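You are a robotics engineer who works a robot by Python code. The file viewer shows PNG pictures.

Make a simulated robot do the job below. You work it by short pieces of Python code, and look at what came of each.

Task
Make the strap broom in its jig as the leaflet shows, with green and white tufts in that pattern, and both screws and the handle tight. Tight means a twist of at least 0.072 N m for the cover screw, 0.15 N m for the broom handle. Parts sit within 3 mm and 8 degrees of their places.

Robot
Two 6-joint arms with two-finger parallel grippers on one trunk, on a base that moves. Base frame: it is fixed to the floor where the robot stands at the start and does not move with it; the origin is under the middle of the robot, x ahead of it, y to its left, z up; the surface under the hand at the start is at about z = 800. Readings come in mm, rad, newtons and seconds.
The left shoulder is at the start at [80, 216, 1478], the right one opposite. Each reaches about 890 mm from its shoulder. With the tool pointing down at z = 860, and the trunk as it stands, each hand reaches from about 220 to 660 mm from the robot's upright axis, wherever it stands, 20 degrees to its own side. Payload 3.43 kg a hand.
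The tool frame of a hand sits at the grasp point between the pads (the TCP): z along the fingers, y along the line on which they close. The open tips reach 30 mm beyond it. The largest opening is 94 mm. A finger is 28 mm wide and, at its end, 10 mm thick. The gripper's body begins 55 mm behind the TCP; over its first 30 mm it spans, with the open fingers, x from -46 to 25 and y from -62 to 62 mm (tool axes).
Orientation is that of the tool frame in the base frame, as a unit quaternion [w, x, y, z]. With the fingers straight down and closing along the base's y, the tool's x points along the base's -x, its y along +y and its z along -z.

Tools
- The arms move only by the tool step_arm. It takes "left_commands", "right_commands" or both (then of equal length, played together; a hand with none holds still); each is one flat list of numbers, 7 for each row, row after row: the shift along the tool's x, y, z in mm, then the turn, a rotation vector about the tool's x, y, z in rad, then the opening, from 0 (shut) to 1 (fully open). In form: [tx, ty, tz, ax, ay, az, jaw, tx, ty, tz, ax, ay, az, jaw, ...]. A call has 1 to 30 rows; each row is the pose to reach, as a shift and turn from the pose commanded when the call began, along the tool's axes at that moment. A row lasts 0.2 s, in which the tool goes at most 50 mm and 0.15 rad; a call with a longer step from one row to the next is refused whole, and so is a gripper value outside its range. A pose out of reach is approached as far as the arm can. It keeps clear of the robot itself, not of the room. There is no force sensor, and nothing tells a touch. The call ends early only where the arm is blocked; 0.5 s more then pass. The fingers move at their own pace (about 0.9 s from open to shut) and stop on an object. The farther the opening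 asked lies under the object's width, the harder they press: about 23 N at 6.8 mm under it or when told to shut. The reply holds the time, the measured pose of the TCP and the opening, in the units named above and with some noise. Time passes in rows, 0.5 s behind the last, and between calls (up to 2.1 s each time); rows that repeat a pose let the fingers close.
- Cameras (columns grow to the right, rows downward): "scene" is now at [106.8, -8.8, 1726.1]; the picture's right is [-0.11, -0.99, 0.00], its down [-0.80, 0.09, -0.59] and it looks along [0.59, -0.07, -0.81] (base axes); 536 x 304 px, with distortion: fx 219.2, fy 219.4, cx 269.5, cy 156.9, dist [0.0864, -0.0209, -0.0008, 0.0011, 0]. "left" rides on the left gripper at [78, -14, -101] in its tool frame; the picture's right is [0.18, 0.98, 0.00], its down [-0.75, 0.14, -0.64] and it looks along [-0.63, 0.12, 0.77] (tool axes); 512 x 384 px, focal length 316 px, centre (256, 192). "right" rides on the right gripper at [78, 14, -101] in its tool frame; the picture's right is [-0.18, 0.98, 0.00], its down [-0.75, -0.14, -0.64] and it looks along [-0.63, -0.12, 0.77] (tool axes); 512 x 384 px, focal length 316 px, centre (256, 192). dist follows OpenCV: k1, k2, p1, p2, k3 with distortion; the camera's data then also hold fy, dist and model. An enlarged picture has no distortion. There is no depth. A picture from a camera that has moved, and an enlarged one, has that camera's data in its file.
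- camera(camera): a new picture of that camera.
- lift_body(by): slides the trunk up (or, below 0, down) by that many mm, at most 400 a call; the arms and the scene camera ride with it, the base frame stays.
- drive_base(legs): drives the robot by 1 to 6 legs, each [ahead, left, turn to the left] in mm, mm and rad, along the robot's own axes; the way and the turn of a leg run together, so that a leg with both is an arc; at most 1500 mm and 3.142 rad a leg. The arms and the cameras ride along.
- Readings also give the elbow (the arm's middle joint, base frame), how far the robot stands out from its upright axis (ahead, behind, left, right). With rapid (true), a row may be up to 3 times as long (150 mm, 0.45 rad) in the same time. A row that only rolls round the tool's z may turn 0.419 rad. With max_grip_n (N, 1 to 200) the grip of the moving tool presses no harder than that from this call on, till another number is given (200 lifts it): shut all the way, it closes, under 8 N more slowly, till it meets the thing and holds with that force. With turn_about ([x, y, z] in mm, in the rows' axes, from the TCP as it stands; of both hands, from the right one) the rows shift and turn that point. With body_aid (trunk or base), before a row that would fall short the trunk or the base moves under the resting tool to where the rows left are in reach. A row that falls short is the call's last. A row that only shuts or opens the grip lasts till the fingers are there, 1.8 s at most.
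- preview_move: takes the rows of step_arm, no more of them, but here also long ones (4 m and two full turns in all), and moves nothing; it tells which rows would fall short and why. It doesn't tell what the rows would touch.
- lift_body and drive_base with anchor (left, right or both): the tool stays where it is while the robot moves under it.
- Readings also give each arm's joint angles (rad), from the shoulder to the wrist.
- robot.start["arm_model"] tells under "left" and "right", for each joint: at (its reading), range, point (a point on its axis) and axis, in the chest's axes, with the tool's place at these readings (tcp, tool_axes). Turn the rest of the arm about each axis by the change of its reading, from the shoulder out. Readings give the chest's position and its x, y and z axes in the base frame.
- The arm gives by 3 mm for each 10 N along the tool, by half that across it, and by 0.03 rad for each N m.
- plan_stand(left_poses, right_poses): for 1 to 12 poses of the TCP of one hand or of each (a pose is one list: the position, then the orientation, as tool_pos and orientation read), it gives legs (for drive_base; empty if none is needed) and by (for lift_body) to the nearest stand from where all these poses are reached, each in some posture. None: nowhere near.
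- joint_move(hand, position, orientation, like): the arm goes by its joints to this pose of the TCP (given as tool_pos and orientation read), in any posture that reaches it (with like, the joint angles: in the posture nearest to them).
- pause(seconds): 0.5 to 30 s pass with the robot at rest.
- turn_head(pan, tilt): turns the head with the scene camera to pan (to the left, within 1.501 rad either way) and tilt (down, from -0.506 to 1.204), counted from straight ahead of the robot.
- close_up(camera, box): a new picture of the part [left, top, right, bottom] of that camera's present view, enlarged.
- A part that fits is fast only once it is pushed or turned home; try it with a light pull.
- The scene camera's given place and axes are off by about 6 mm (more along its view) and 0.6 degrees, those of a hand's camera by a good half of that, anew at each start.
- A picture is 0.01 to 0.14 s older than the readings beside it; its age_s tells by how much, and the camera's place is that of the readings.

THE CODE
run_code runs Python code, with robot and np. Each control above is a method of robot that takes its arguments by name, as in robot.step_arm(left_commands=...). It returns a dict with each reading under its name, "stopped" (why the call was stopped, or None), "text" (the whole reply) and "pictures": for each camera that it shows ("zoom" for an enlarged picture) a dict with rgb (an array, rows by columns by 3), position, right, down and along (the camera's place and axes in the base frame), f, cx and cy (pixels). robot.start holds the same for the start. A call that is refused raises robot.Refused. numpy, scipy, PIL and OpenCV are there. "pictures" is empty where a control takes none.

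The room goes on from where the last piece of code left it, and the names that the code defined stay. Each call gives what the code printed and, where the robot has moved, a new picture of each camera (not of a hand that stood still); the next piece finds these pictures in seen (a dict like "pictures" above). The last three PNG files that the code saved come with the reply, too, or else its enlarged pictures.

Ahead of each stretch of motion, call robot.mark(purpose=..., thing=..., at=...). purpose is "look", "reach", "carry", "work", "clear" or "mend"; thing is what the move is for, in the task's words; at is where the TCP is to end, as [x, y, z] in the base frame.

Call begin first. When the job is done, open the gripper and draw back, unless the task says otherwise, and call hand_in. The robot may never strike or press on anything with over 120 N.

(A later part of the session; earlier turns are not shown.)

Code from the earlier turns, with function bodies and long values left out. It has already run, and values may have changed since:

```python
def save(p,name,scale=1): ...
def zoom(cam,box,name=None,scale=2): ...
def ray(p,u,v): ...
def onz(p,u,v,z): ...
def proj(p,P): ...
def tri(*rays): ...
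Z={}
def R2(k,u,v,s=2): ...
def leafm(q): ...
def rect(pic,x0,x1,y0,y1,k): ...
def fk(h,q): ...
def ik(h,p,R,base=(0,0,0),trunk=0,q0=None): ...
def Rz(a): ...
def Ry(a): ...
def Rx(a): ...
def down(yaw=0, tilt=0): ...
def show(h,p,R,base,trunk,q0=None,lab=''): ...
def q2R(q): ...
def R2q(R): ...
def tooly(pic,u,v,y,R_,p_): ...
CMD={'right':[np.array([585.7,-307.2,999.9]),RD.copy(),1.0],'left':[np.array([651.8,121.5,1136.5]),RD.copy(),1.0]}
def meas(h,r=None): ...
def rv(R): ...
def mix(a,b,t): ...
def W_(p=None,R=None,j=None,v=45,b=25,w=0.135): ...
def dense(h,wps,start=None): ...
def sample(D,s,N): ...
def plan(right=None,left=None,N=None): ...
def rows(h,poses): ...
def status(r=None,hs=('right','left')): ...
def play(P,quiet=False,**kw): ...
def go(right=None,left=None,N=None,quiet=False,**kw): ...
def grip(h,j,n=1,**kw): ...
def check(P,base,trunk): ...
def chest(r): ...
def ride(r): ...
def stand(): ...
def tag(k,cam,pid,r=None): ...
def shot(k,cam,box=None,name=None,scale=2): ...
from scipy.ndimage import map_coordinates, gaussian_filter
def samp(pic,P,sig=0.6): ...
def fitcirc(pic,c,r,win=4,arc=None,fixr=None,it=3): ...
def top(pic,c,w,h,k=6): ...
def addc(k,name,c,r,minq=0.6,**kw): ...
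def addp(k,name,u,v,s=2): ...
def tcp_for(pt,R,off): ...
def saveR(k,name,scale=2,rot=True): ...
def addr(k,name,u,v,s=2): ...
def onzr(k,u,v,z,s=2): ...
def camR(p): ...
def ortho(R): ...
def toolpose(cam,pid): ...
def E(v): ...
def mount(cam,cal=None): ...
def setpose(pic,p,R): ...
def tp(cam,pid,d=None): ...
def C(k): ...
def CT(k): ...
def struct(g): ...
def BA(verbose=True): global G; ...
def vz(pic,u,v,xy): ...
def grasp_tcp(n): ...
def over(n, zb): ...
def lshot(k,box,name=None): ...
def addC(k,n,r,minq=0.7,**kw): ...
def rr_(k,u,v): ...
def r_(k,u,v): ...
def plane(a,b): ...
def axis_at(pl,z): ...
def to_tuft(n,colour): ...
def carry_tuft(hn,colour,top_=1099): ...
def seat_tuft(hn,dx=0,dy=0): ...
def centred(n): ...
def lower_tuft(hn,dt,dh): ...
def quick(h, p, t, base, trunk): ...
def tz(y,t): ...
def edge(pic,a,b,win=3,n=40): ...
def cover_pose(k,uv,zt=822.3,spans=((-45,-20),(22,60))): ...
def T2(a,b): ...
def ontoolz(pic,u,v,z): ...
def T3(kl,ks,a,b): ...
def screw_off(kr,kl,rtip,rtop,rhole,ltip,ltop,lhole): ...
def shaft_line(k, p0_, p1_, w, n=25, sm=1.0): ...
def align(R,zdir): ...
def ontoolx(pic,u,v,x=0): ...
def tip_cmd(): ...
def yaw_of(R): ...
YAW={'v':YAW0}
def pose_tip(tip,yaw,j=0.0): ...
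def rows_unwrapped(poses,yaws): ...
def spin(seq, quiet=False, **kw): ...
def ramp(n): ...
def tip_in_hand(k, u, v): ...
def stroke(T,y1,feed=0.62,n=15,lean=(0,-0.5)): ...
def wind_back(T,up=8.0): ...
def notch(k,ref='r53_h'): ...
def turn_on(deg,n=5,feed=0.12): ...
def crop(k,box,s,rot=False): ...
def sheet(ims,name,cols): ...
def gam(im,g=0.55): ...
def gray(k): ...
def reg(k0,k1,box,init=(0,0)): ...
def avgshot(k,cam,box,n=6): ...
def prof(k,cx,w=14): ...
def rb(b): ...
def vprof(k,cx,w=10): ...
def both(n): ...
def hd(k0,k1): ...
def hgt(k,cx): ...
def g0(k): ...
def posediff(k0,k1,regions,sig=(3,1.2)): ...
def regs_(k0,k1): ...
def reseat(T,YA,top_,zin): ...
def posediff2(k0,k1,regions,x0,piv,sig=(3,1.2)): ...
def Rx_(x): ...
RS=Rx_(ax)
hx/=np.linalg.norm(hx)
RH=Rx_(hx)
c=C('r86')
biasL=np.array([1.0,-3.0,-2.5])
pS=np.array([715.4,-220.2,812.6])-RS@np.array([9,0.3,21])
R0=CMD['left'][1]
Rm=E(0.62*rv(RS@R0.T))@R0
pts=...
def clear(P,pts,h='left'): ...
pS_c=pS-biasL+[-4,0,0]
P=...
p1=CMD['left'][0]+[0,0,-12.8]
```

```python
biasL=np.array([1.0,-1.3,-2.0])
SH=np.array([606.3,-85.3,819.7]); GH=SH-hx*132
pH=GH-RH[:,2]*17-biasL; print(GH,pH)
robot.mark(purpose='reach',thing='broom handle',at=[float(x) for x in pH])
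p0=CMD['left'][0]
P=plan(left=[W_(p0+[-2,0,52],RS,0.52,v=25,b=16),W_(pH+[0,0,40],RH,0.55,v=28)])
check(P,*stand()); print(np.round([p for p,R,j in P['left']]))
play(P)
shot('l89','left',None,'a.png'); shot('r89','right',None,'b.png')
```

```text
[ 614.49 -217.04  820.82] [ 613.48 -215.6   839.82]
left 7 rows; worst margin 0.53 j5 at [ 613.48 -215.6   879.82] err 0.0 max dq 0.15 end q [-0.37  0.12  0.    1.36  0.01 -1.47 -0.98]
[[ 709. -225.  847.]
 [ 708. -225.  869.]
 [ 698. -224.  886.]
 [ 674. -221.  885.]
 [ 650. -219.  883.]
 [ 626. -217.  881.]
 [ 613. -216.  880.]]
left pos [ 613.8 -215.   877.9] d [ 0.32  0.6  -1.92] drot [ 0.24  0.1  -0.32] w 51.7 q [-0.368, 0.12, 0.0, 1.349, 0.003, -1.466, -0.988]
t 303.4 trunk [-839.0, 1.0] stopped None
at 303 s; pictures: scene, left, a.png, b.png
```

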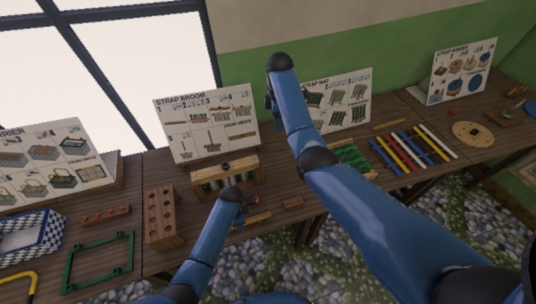

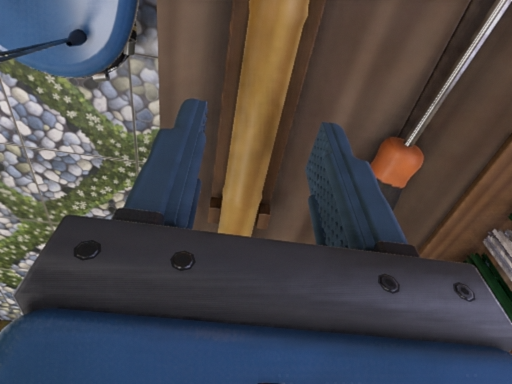

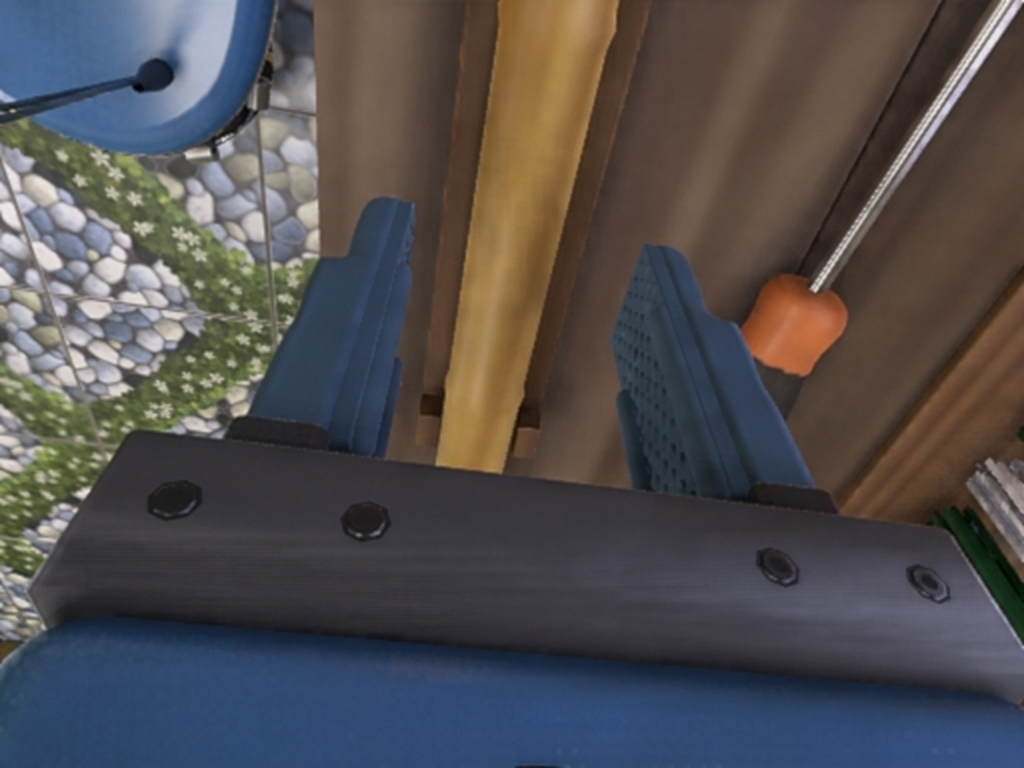

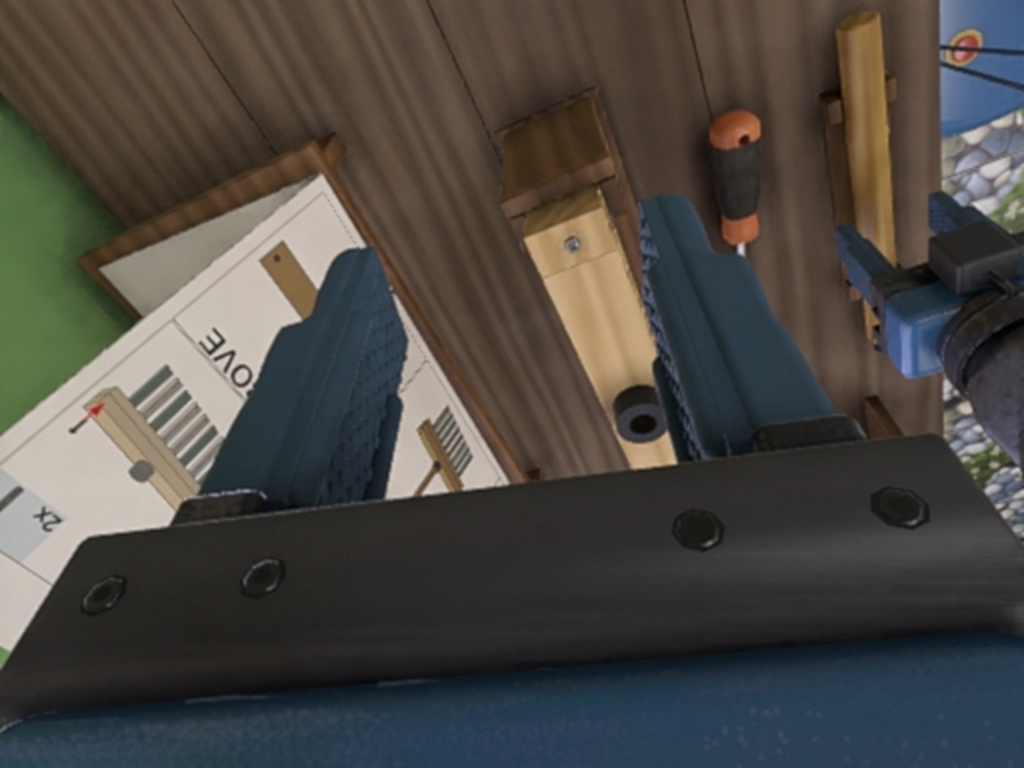

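```python
def edges_h(k,vs,rng):
    im=Z[k]['rgb'].astype(float); s=gaussian_filter(im[...,0]+im[...,1]-1.2*im[...,2],0.7); L=[];Rr_=[]
    for v in vs:
        a,b=rng(v); d=np.gradient(s[v]); 
        def pk(u,sg):
            w=np.clip(sg*d[int(u)-5:int(u)+6],0,None)**2; return (w*np.arange(int(u)-5,int(u)+6)).sum()/w.sum()
        L.append((pk(a,1),v)); Rr_.append((pk(b,-1),v))
    return np.array(L),np.array(Rr_)
L_,R_=edges_h('l89',range(40,185,6),lambda v:(np.interp(v,[50,150,230],[244.5,229.5,219])if v>=50 else 246,np.interp(v,[20,50,150,230],[307,299,273.5,253])))
def planefit(c,E_):
    D=np.array([ray(c,u,v)[1] for u,v in E_]); D/=np.linalg.norm(D,axis=1)[:,None]; n=np.linalg.svd(D)[2][-1]; return n,np.abs(D@n).max()
c=C('l89'); n1,e1=planefit(c,L_); n2,e2=planefit(c,R_)
if n1@n2<0: n2=-n2
axd=np.cross(n1,n2); axd/=np.linalg.norm(axd); axd*=np.sign(axd[1]); half=np.arccos(n1@n2)/2; nm=(n1+n2)/np.linalg.norm(n1+n2); dn=np.cross(nm,axd); dn*=-np.sign(dn[2])
print(e1,e2,'axis',axd,'hx',hx)
pl,Rl=tp('left',Z['l89']['pid'])
for rad in (11,11.5,12,12.5,13):
    A0=c['position']+dn*rad/np.sin(half); A0=A0+axd*((pl-A0)@axd); print(rad,A0,Rl.T@(A0-pl))
# cradle's near edge from two pictures
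pa=plane(r_('l89',445,200),r_('l89',424,390)); pb=plane(r_('l89',650,5),r_('l89',543,400))
pc=plane(r_('l87',170,10),r_('l87',283,400))
dv=np.cross(pb[0],pc[0]); X=np.linalg.solve(np.array([pb[0],pc[0],[0,1,0]]),[pb[1],pc[1],-215]); print('cradle edge',X)
for z in (803,806,809): print(z,onz(c,445/2,100,z),onz(c,597/2,100,z))
```

```text
0.0010680258706948884 0.0002783745748547344 axis [-0.07  1.    0.01] hx [-0.06  1.   -0.01]
11 [ 613.03 -214.73  839.31] [ 0.66 -1.59 38.62]
11.5 [ 613.62 -214.62  832.94] [ 0.79 -0.99 44.99]
12 [ 614.21 -214.51  826.57] [ 0.91 -0.39 51.36]
12.5 [ 614.81 -214.4   820.19] [ 1.03  0.21 57.73]
13 [ 615.4  -214.29  813.82] [ 1.15  0.81 64.1 ]
cradle edge [ 638.67 -215.    804.07]
803 [ 594.88 -220.51  803.  ] [ 638.43 -209.59  803.  ]
806 [ 594.87 -219.13  806.  ] [ 637.68 -208.4   806.  ]
809 [ 594.86 -217.75  809.  ] [ 636.94 -207.2   809.  ]
at 303 s; pictures: none, as the robot has not moved
```

```python
p1=CMD['left'][0]+RH@np.array([0,0.2,40.0])
go(left=[W_(p1,RH,0.45,v=14)])
shot('l90','left',None,'a.png')
L_,R_=edges_h('l90',range(40,150,6),lambda v:tuple(np.sort([np.interp(v,*(lambda q:(q[np.argsort(q[:,1]),1],q[np.argsort(q[:,1]),0]))(proj(CT('l90'),[[x,s*12.5,17.7] for x in (-30,0,30,60,75)]))) for s in (-1,1)])))
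print(L_[::4],R_[::4])
```

```text
left pos [ 614.6 -215.5  838.6] d [ 0.9   0.42 -1.22] drot [ 0.32  0.19 -0.32] w 42.4 q [-0.37, 0.161, 0.0, 1.168, 0.003, -1.328, -0.988]
t 304.3 trunk [-839.0, 1.0] stopped None
[[247.07  40.  ]
 [243.32  64.  ]
 [239.68  88.  ]
 [236.31 112.  ]
 [232.33 136.  ]] [[321.58  40.  ]
 [312.47  64.  ]
 [305.54  88.  ]
 [298.69 112.  ]
 [291.9  136.  ]]
at 304 s; pictures: scene, left, a.png
```

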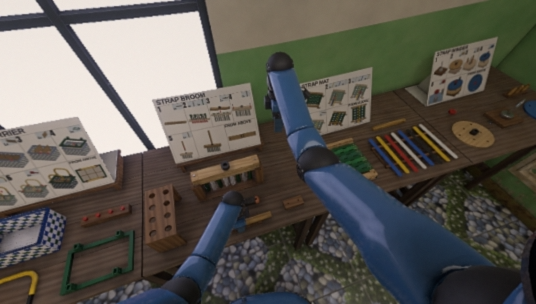

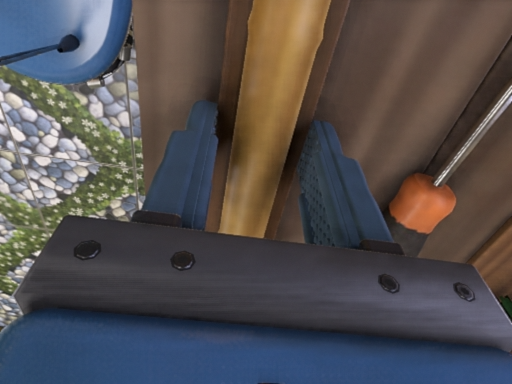

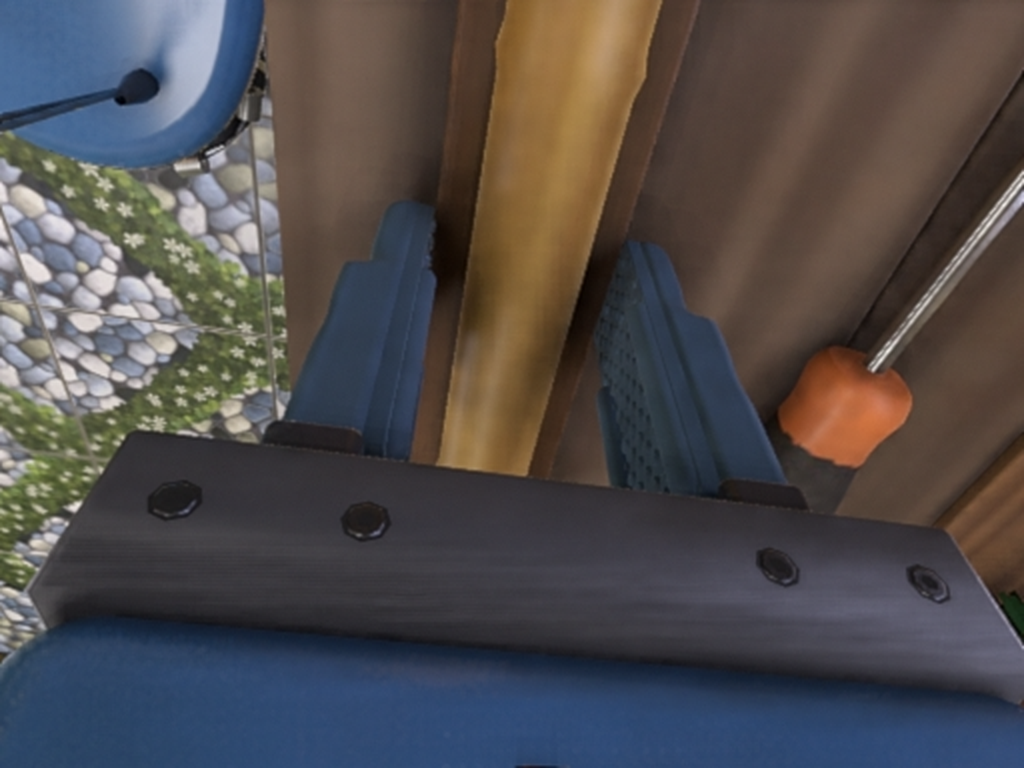

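```python
grip('left',0.0)
shot('l91','left',None)
SOCK=np.array([821.3,-204.9,978.0]); RU=down(-60,90); HT=np.array([148.5,0,18.0])
biasL=np.array([1.0,-2.5,-2.5]); biasR=np.array([2.3,-3.0,-3.5])
pU=SOCK+[0,0,14]-RU@HT-biasL
tang=np.array([-np.sin(np.radians(21)),np.cos(np.radians(21)),0]); RT=down(111,0)
pRp=np.r_[SOCK[:2],1218]-tang*88-biasR
p0=CMD['left'][0]; dR=rv(RU@RH.T)
P=plan(left=[W_(p0+[0,0,50],RH,0.0,v=22,b=22),W_(np.array([668,-200,1060.]),E(0.62*dR)@RH,0.0,v=35,b=60),W_(pU+[-55,5,12],RU,0.0,v=35,b=30),W_(pU,RU,0.0,v=20)],right=[W_(pRp,RT,0.58,v=25)])
check(P,*stand())
ptsH={'tip':HT,'mid':[80,0,18],'butt':[-139,0,18],'cam':[100,-14,-95],'b1':[25,62,-55],'b2':[-46,62,-55]}
clear(P,ptsH)
B=np.array([p+R@np.array([-139,0,18.]) for p,R,j in P['left']]); Q=np.array([p for p,R,j in P['right']])
print(np.round(np.c_[B,Q,np.linalg.norm((B-Q)[:,:2],axis=1),[p+R@HT for p,R,j in P['left']]]))
```

```text
left pos [ 614.6 -215.6  838.6] d [ 0.9   0.32 -1.22] drot [ 0.4   0.11 -0.32] w 23.6 q [-0.37, 0.159, 0.0, 1.169, 0.003, -1.326, -0.986]
t 305.3 trunk [-839.0, 1.0] stopped None
right 18 rows; worst margin 0.09 j5 at [ 829.06 -428.94 1186.17] err 0.0 max dq 0.04 end q [-0.4   1.15  0.    0.65  0.   -1.8  -1.69]
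left 18 rows; worst margin 0.51 j5 at [ 616.95 -214.97  897.94] err 0.0 max dq 0.14 end q [ 0.18  0.22  0.    1.41  1.54 -1.07 -1.5 ]
tip jig 16 at [ 820. -202.  994.] lowest 831
mid jig 85 at [ 820. -202. 1063.] lowest 832
butt jig 149 at [ 659. -341. 1009.] lowest 834
cam jig 87 at [ 752. -112. 1043.] lowest 945
b1 jig 108 at [ 684. -162.  992.] lowest 905
b2 jig 107 at [ 692. -229. 1014.] lowest 906
[[ 622. -355.  834.  829. -429. 1186.  220.  604.  -68.  831.]
 [ 622. -355.  855.  830. -420. 1188.  218.  605.  -68.  852.]
 [ 628. -354.  889.  832. -411. 1190.  212.  606.  -68.  870.]
 [ 639. -352.  930.  833. -403. 1193.  201.  610.  -71.  876.]
 [ 649. -347.  970.  834. -394. 1195.  191.  615.  -76.  881.]
 [ 659. -341. 1009.  836. -385. 1197.  182.  621.  -83.  887.]
 [ 668. -332. 1047.  837. -376. 1199.  175.  628.  -92.  894.]
 [ 676. -321. 1085.  838. -367. 1201.  169.  636. -103.  902.]
 [ 685. -308. 1121.  839. -359. 1203.  163.  646. -115.  912.]
 [ 695. -293. 1155.  841. -350. 1205.  156.  659. -128.  923.]
 [ 707. -276. 1188.  842. -341. 1208.  150.  675. -141.  936.]
 [ 721. -258. 1218.  843. -332. 1210.  143.  695. -155.  950.]
 [ 736. -238. 1246.  845. -324. 1212.  138.  718. -169.  967.]
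 [ 751. -218. 1271.  846. -315. 1214.  136.  742. -184.  986.]
 [ 772. -202. 1288.  847. -306. 1216.  128.  770. -196. 1000.]
 [ 792. -200. 1288.  849. -297. 1218.  113.  792. -200. 1001.]
 [ 811. -202. 1284.  850. -288. 1220.   95.  811. -202.  997.]
 [ 820. -202. 1282.  851. -284. 1222.   87.  820. -202.  994.]]
at 305 s; pictures: scene, left
```

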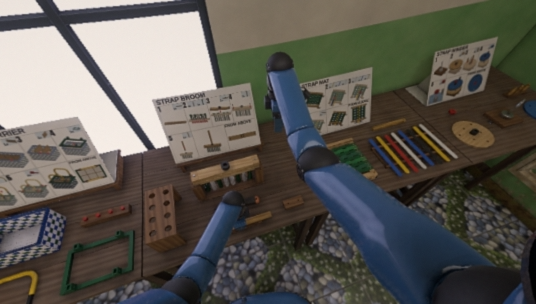

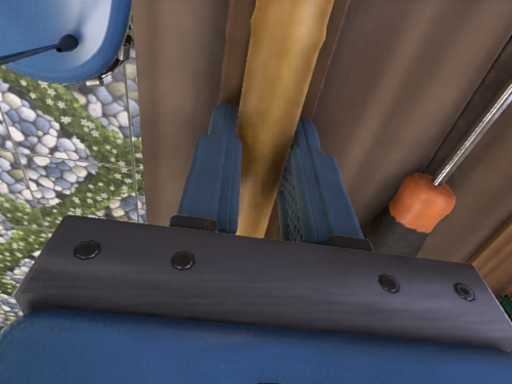

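```python
robot.mark(purpose='carry',thing='broom handle',at=[float(x) for x in pU])
play(P); YAW['v']=111
shot('l92','left',None); shot('r92','right',None,'a.png'); shot('s92','scene',None)
ur=proj(C('r92'),SOCK+[0,0,8]); print(ur)
RSB=[ur[0]-48,ur[1]-36,ur[0]+48,ur[1]+36]
avgshot('r92_s','right',RSB,4); save(Z['r92_s'],'b.png',2)
us=proj(Z['s92'],SOCK+[0,0,10]); print(us)
SSB=[us[0]-30,us[1]-20,us[0]+30,us[1]+14]
zs=[zoom('scene',SSB) for _ in range(5)]; Z['s92_s']=zs[0]; Z['s92_s']['rgb']=np.mean([z_['rgb'] for z_ in zs],0); save(Z['s92_s'],'c.png',2)
```

```text
right pos [ 851.  -284.6 1215.3] d [ 0.46 -0.54 -6.2 ] drot [-0.35  0.1  -0.22] w 54.2 q [-0.4, 1.145, 0.0, 0.634, -0.005, -1.782, -1.693]
left pos [ 812.6 -188.3 1140.7] d [ 1.3  -1.49 -2.3 ] drot [-0.04 -0.07 -0.27] w 23.6 q [0.171, 0.225, 0.0, 1.393, 1.546, -1.068, -1.518]
t 310.1 trunk [-839.0, 1.0] stopped None
[270.87 113.19]
[225.79 163.71]
at 310 s; pictures: scene, right, left, a.png, b.png, c.png
```

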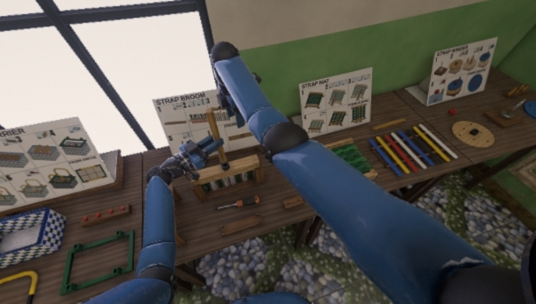

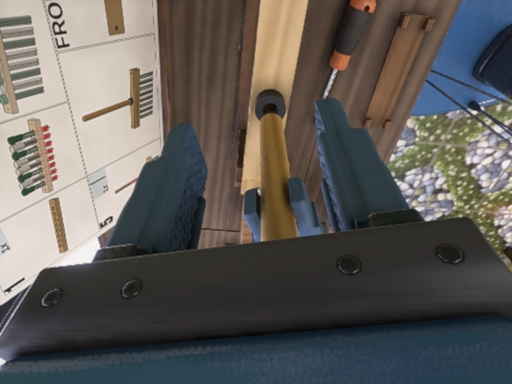

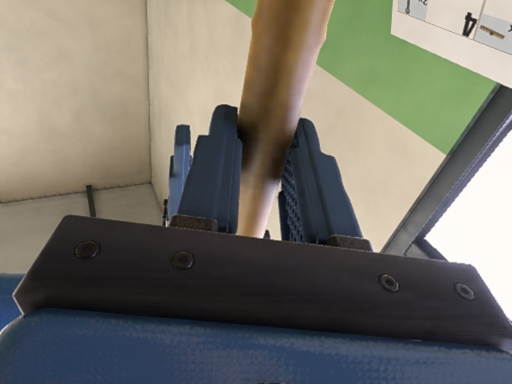

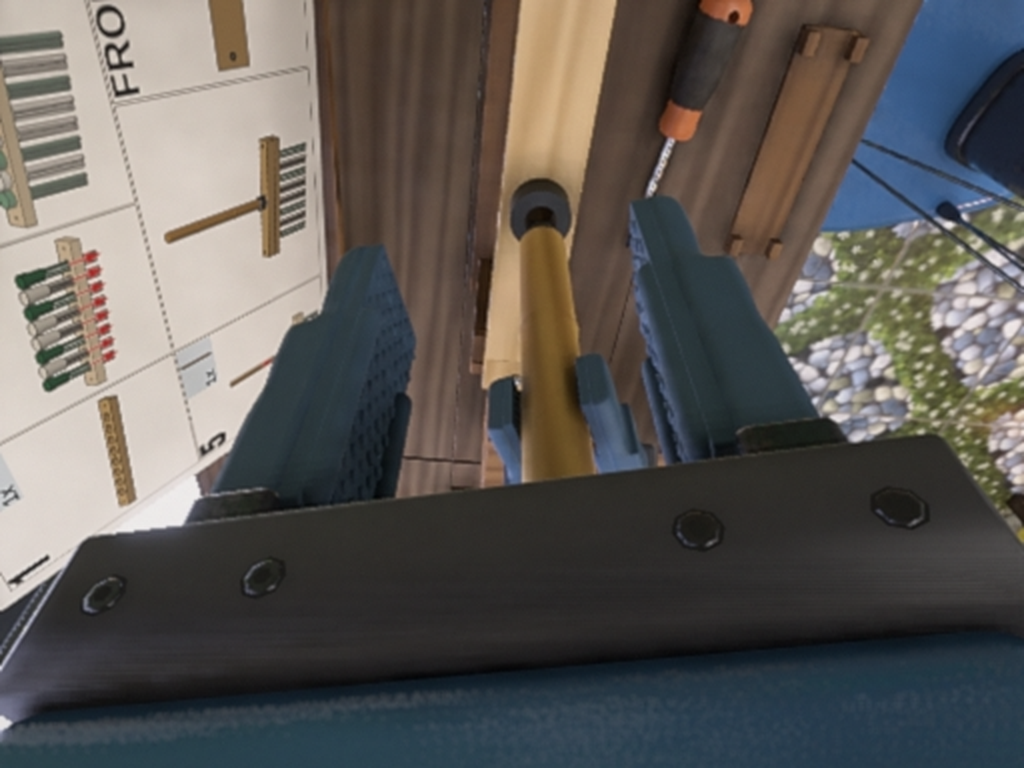

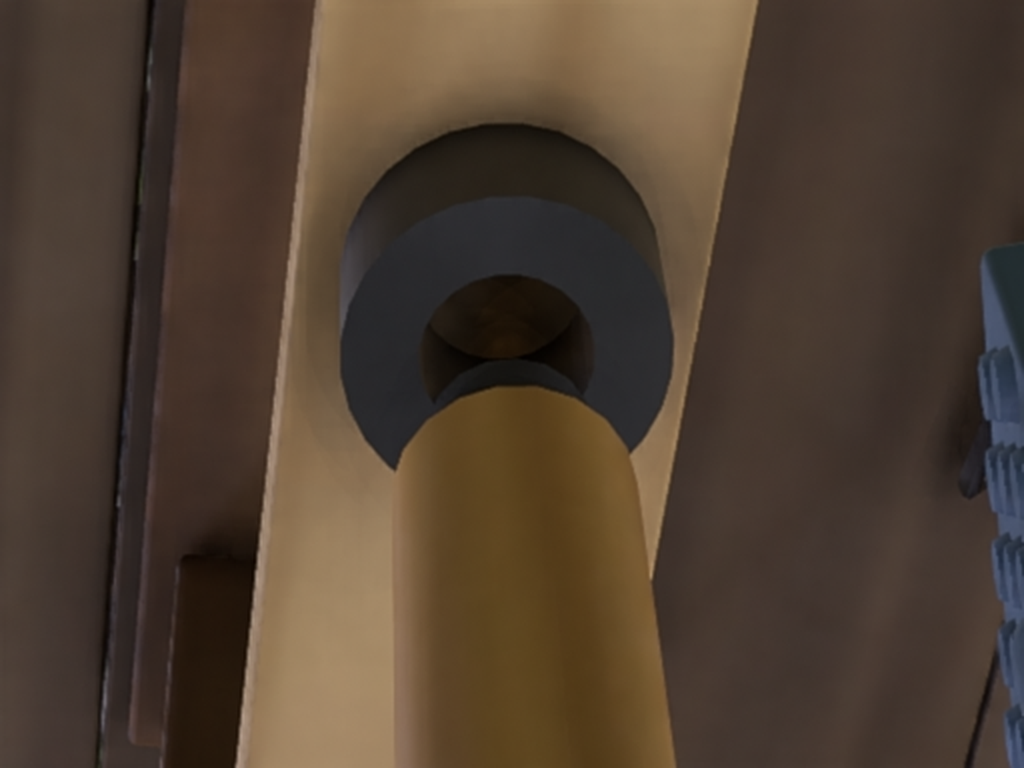

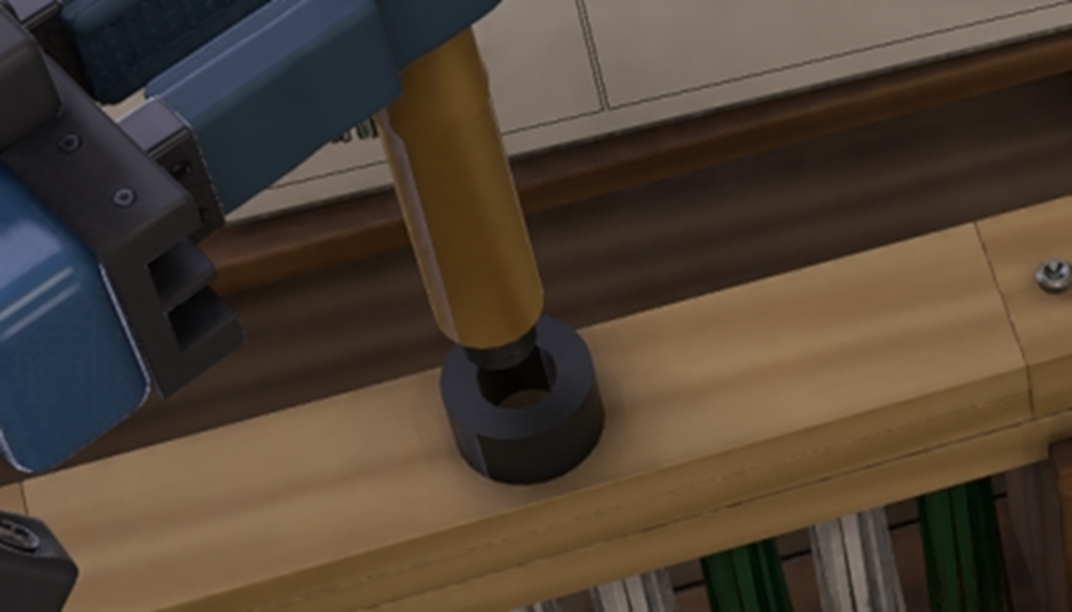

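```python
def cyl_plane(c,La,Lb,Ra,Rb,s=2):
    def pl(a,b):
        d1=ray(c,a[0]/s,a[1]/s)[1]; d2=ray(c,b[0]/s,b[1]/s)[1]; n=np.cross(d1,d2); return n/np.linalg.norm(n)
    n1,n2=pl(La,Lb),pl(Ra,Rb)
    if n1@n2<0: n2=-n2
    n=(n1+n2)/np.linalg.norm(n1+n2); return n,n@c['position']
cs=Z['s92_s']; cr=C('r92_s')
hs=onz(cs,517/2,372/2,978); hr=onz(cr,507/2,354/2,978); print('socket',hs,hr)
ns,ds=cyl_plane(cs,(390,160),(432,305),(497,120),(542,290)); nr,dr=cyl_plane(cr,(393,500),(394,760),(640,500),(673,760))
def offs(z):
    return np.linalg.solve(np.array([ns[:2],nr[:2]]),[ds-ns@np.r_[hs[:2],z],dr-nr@np.r_[hr[:2],z]])
print(offs(978),offs(990),offs(1078))
# longer base line for the lean
zs=zoom('scene',[us[0]-50,us[1]-62,us[0]+50,us[1]+14]); Z['s92_l']=zs; save(zs,'a.png',2)
shot('r92_l','right',[190,80,370,250],'b.png')
pl,Rl=tp('left',Z['l92']['pid']); print('left tool x',Rl[:,0],'tip by readings',pl+Rl@HT)
```

```text
socket [ 825.95 -200.43  978.  ] [ 821.42 -204.5   978.  ]
[-0.46  2.02] [-0.35  1.92] [0.46 1.17]
left tool x [ 0. -0. -1.] tip by readings [ 822.12 -204.53  991.97]
at 310 s; pictures: a.png, b.png
```

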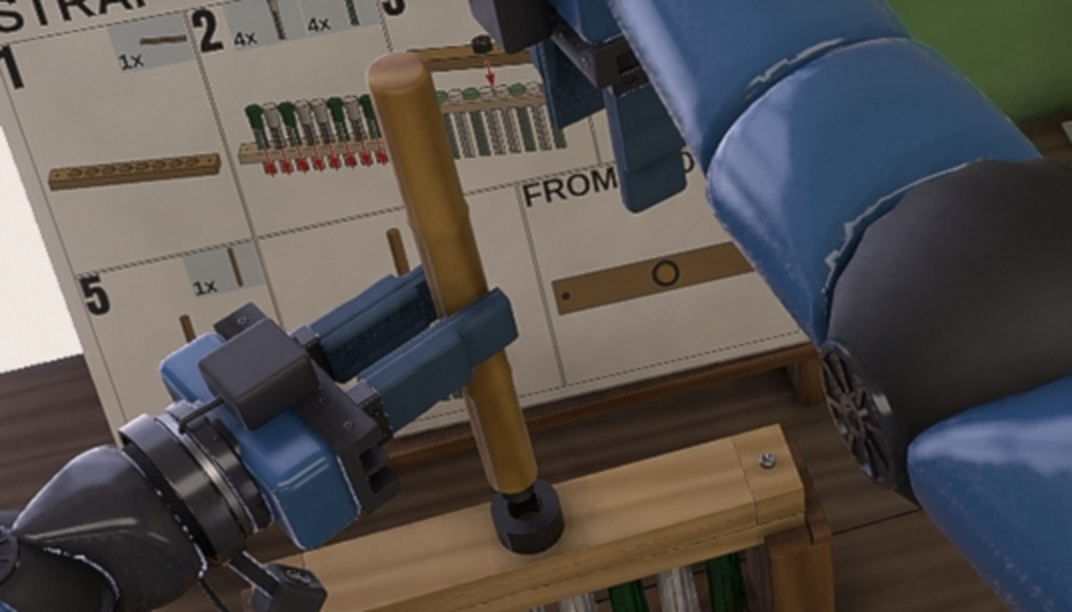

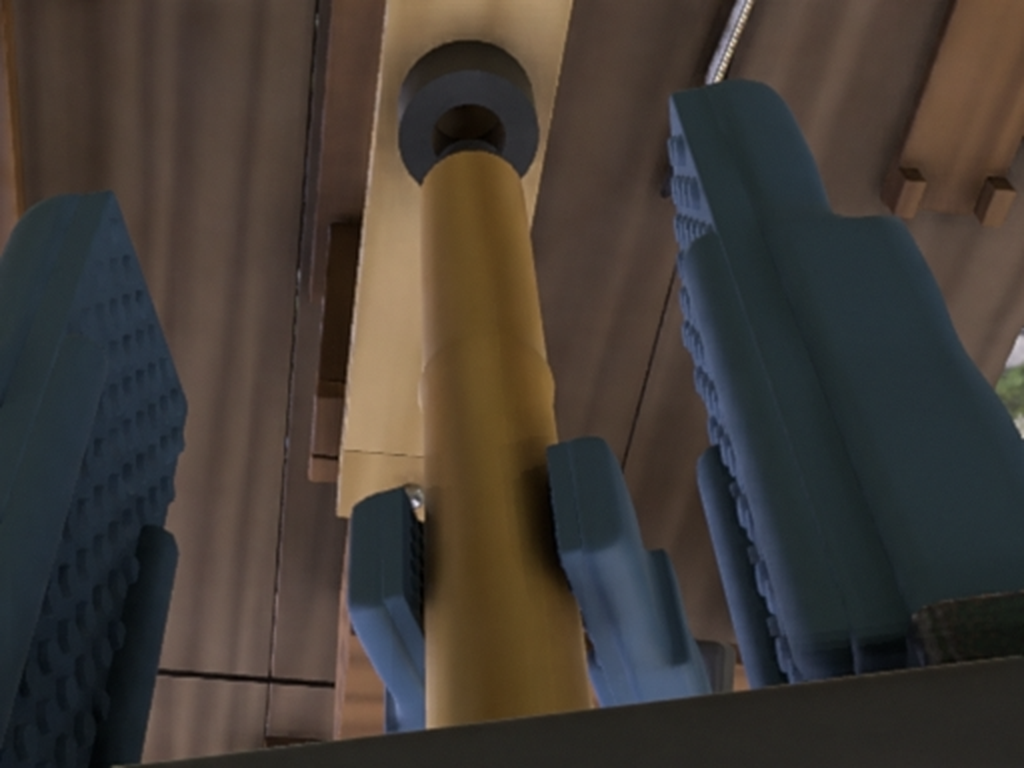

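```python
p0=CMD['left'][0]; p1=p0+[0.4,-2.0,0]
play({'left':[(p1+[0,0,-2.5],RU,0.0),(p1+[0,0,-7],RU,0.0),(p1+[0,0,-10.5],RU,0.0),(p1+[0,0,-12],RU,0.0)]})
def sockpics(n):
    avgshot('r%d_s'%n,'right',RSB,4); save(Z['r%d_s'%n],'b.png',2)
    zs=[zoom('scene',SSB) for _ in range(5)]; Z['s%d_s'%n]=zs[0]; Z['s%d_s'%n]['rgb']=np.mean([z_['rgb'] for z_ in zs],0); save(Z['s%d_s'%n],'c.png',2)
sockpics(93)
```

```text
left pos [ 812.9 -190.4 1128.8] d [ 1.2  -1.59 -2.2 ] drot [-0.11 -0.03 -0.34] w 23.6 q [0.168, 0.229, 0.0, 1.351, 1.569, -1.063, -1.562]
t 311.2 trunk [-839.0, 1.0] stopped None
at 311 s; pictures: scene, left, b.png, c.png
```

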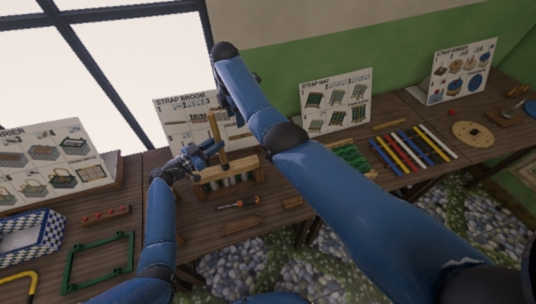

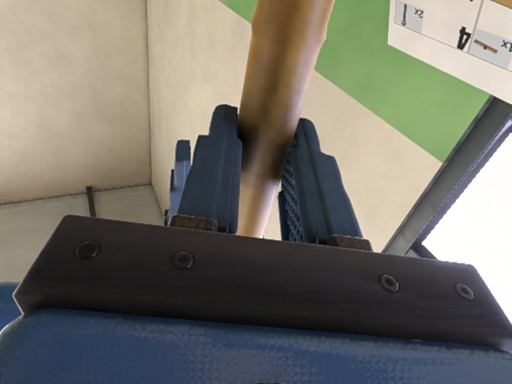

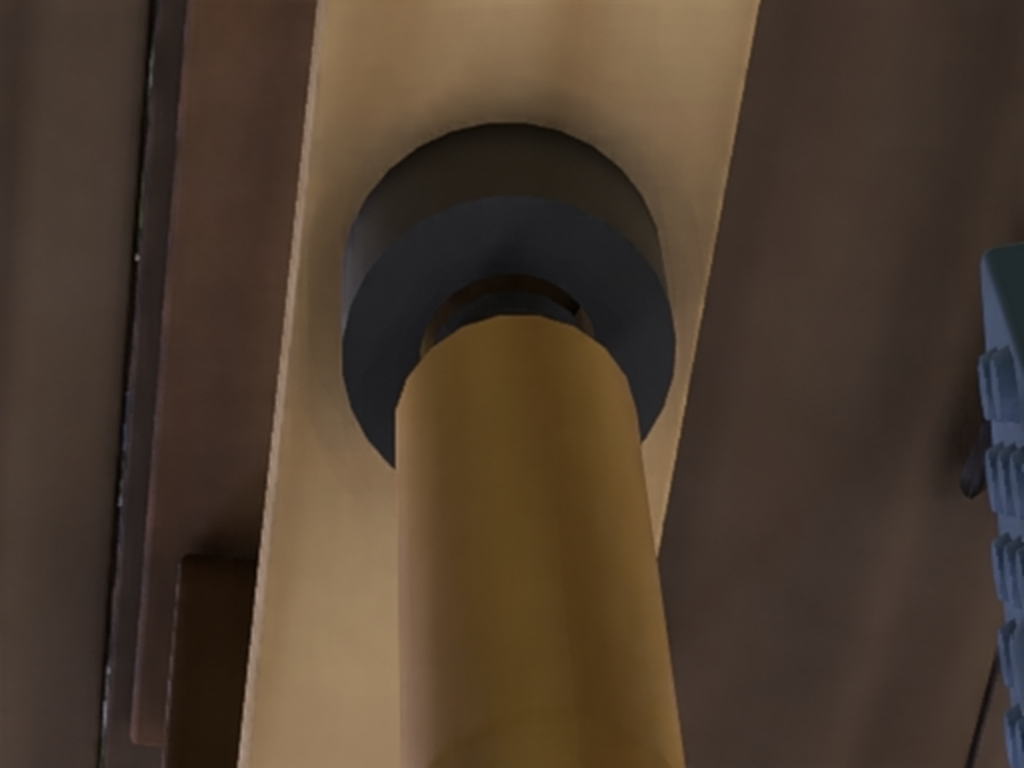

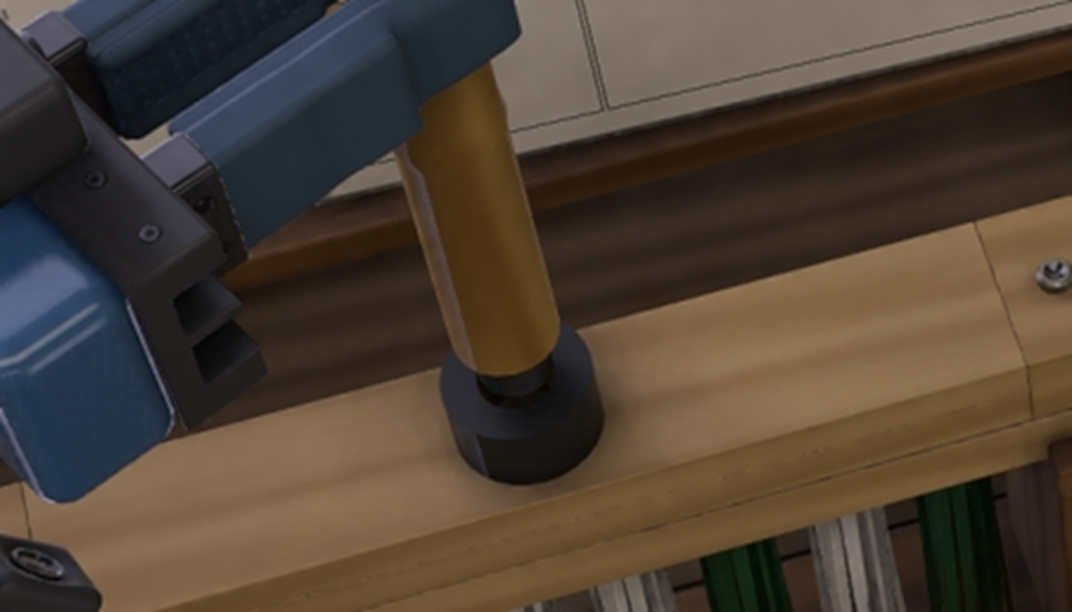

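```python
p1=CMD['left'][0]
play({'left':[(p1+[0,0,-2],RU,0.0),(p1+[0,0,-4.5],RU,0.0),(p1+[0,0,-7],RU,0.0)]})
sockpics(94)
def shoulder(k,u=509):
    g=Z[k]['rgb'].astype(float); s=gaussian_filter(g[...,0]-g[...,2],0.7)[:,u//2-4:u//2+5].mean(1); d=np.gradient(s); v0=np.argmax(d[90:230])+90
    w=np.clip(d[v0-3:v0+4],0,None)**2; return (w*np.arange(v0-3,v0+4)).sum()/w.sum()
print([shoulder(k) for k in ('r92_s','r93_s','r94_s')])
```

```text
left pos [ 812.2 -190.5 1123.3] d [ 0.5  -1.69 -0.7 ] drot [-0.12 -0.21 -0.27] w 23.6 q [0.168, 0.232, 0.0, 1.323, 1.583, -1.063, -1.592]
t 312.2 trunk [-839.0, 1.0] stopped None
[np.float64(192.73186679934759), np.float64(157.02713215190752), np.float64(143.64421289369938)]
at 312 s; pictures: scene, left, b.png, c.png
```

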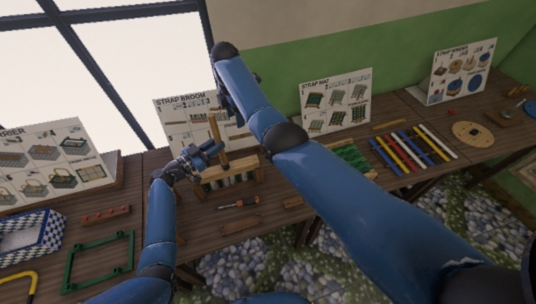

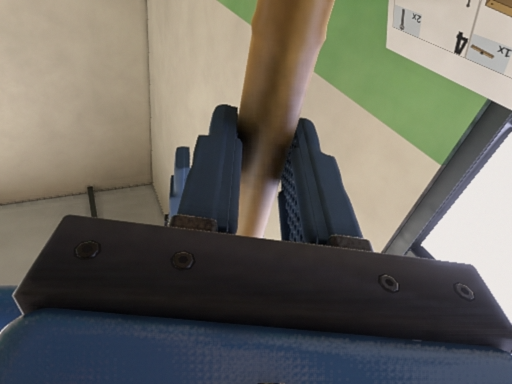

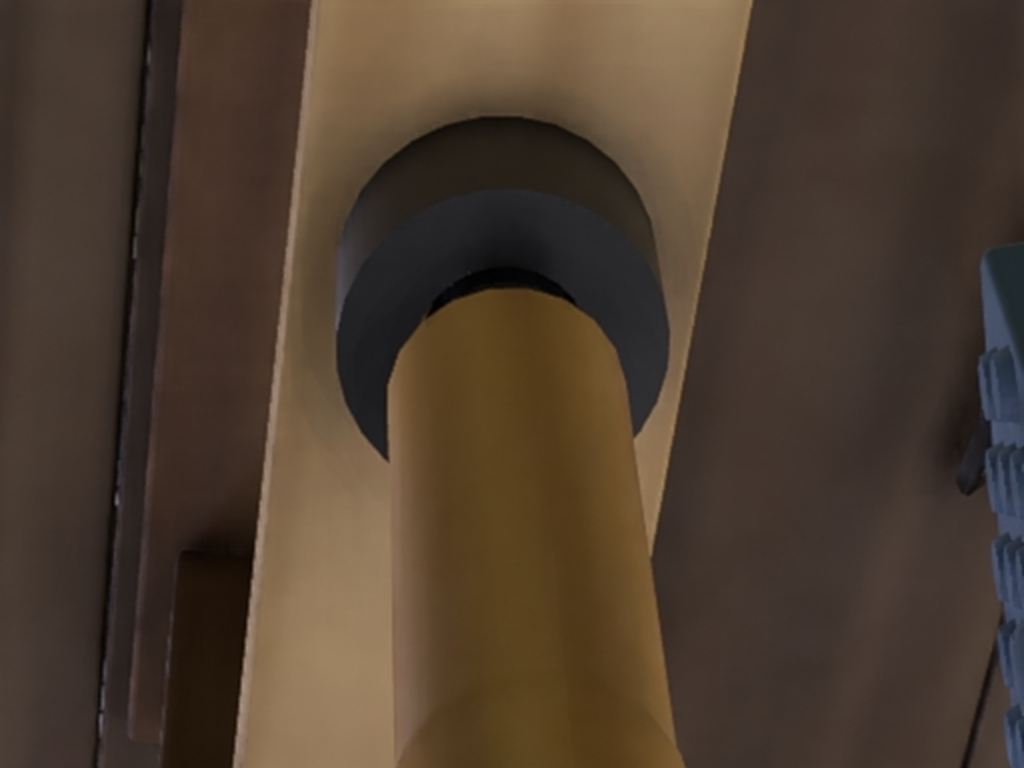

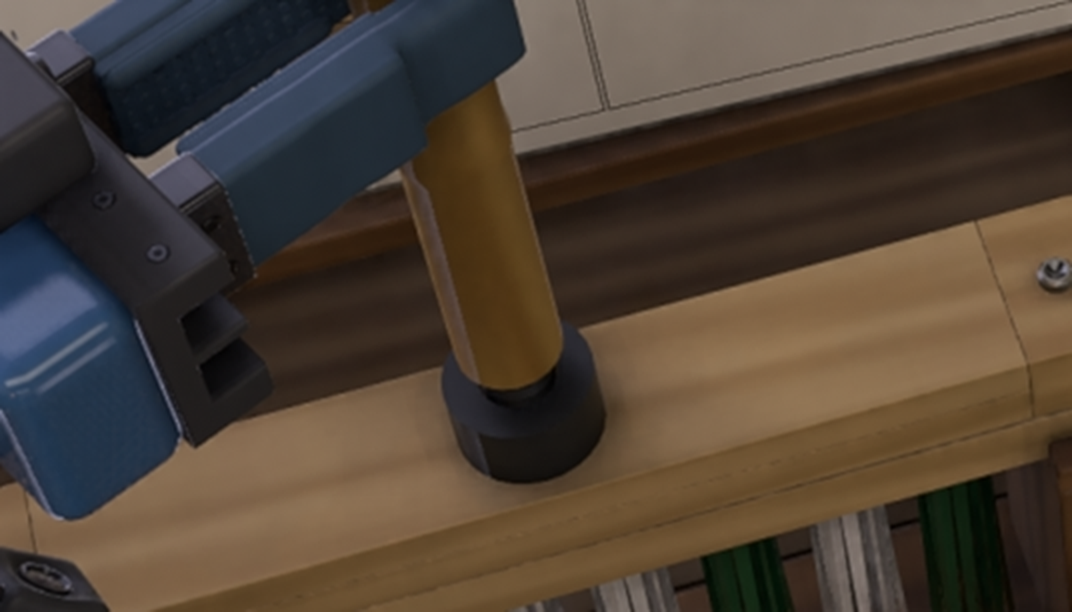

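```python
Z['s94_l']=zoom('scene',[us[0]-50,us[1]-62,us[0]+50,us[1]+14]); save(Z['s94_l'],'a.png',2)
shot('r94_l','right',[190,80,370,250],'b.png')
cr=C('r94_s'); hr=onz(cr,503/2,347/2,978); tow=(cr['position']-hr)[:2]; tow/=np.linalg.norm(tow)
print('socket',hr,'shoulder',vz(cr,505/2,shoulder('r94_s',505),hr[:2]+12.3*tow))
```

```text
socket [ 821.76 -203.92  978.  ] shoulder (array([ 824.47, -215.94,  990.4 ]), np.float64(0.6610119557964762))
at 312 s; pictures: a.png, b.png
```

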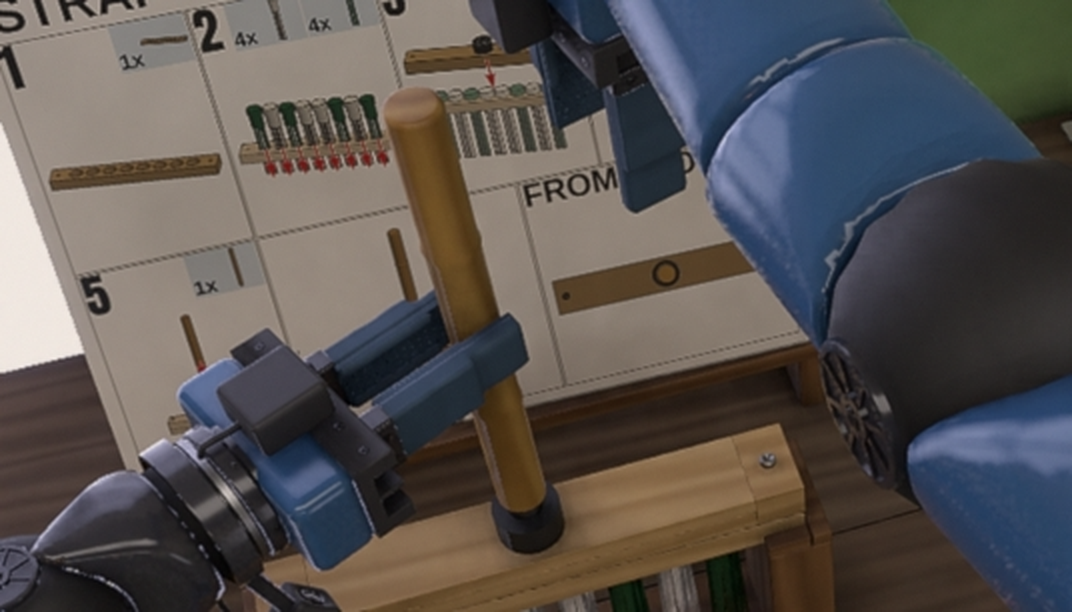

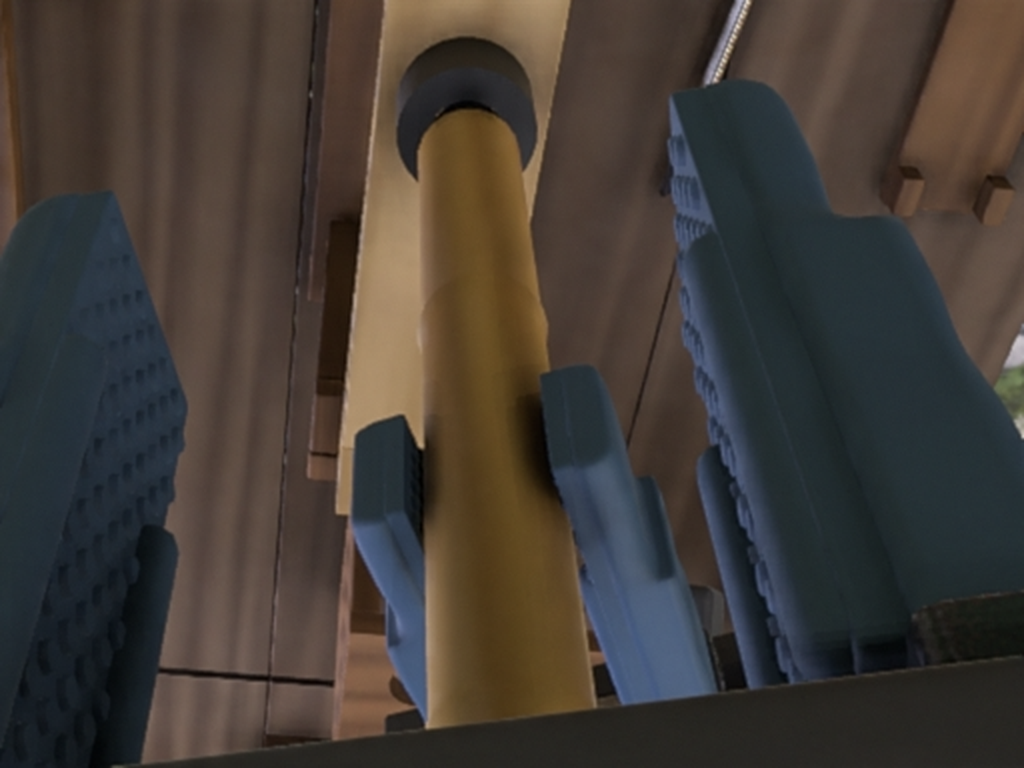

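```python
cs=Z['s94_l']; cr=C('r94_l')
hs=onz(Z['s94_s'],518/2,371/2,978)
ns,ds=cyl_plane(cs,(386,122),(499,492),(444,106),(546,484)); nr,dr=cyl_plane(cr,(418,170),(428,720),(522,170),(596,700))
for z in (990,1100,1215,1260): print(z,offs(z))
print('top',vz(cs,414/2,105/2,hs[:2]+offs(1260)))
pr,Rr=tp('right',Z['r94_l']['pid']); top=np.r_[hr[:2]+offs(1215),1215]; print(pr,Rr.T@(top-pr))
```

```text
990 [ 0.36 -1.01]
1100 [ 0.19 -1.08]
1215 [ 0.02 -1.15]
1260 [-0.05 -1.18]
top (array([ 826.07, -202.2 , 1261.43]), np.float64(0.5684333997772288))
[ 851.62 -283.31 1218.1 ] [-83.74   0.19   2.67]
at 312 s; pictures: none, as the robot has not moved
```

```python
pG=CMD['right'][0]+RT@np.array([-83.7,0.2,0.0])
robot.mark(purpose='reach',thing='top of the broom handle',at=[float(x) for x in pG])
P=plan(right=[W_(pG,RT,0.48,v=22)]); check(P,*stand()); play(P)
shot('r95','right',None,'a.png')
Z['s95_l']=zoom('scene',[us[0]-50,us[1]-62,us[0]+50,us[1]+14]); save(Z['s95_l'],'b.png',2)
```

```text
right 5 rows; worst margin 0.18 j5 at [ 820.35 -205.99 1221.5 ] err 0.0 max dq 0.03 end q [-0.52  1.11  0.    0.71  0.   -1.83 -1.57]
right pos [ 821.1 -207.2 1216.3] d [ 0.75 -1.21 -5.2 ] drot [ 0.06 -0.32 -0.22] w 45.0 q [-0.524, 1.103, 0.0, 0.723, -0.002, -1.822, -1.567]
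t 314.2 trunk [-839.0, 1.0] stopped None
at 314 s; pictures: scene, right, left, a.png, b.png
```

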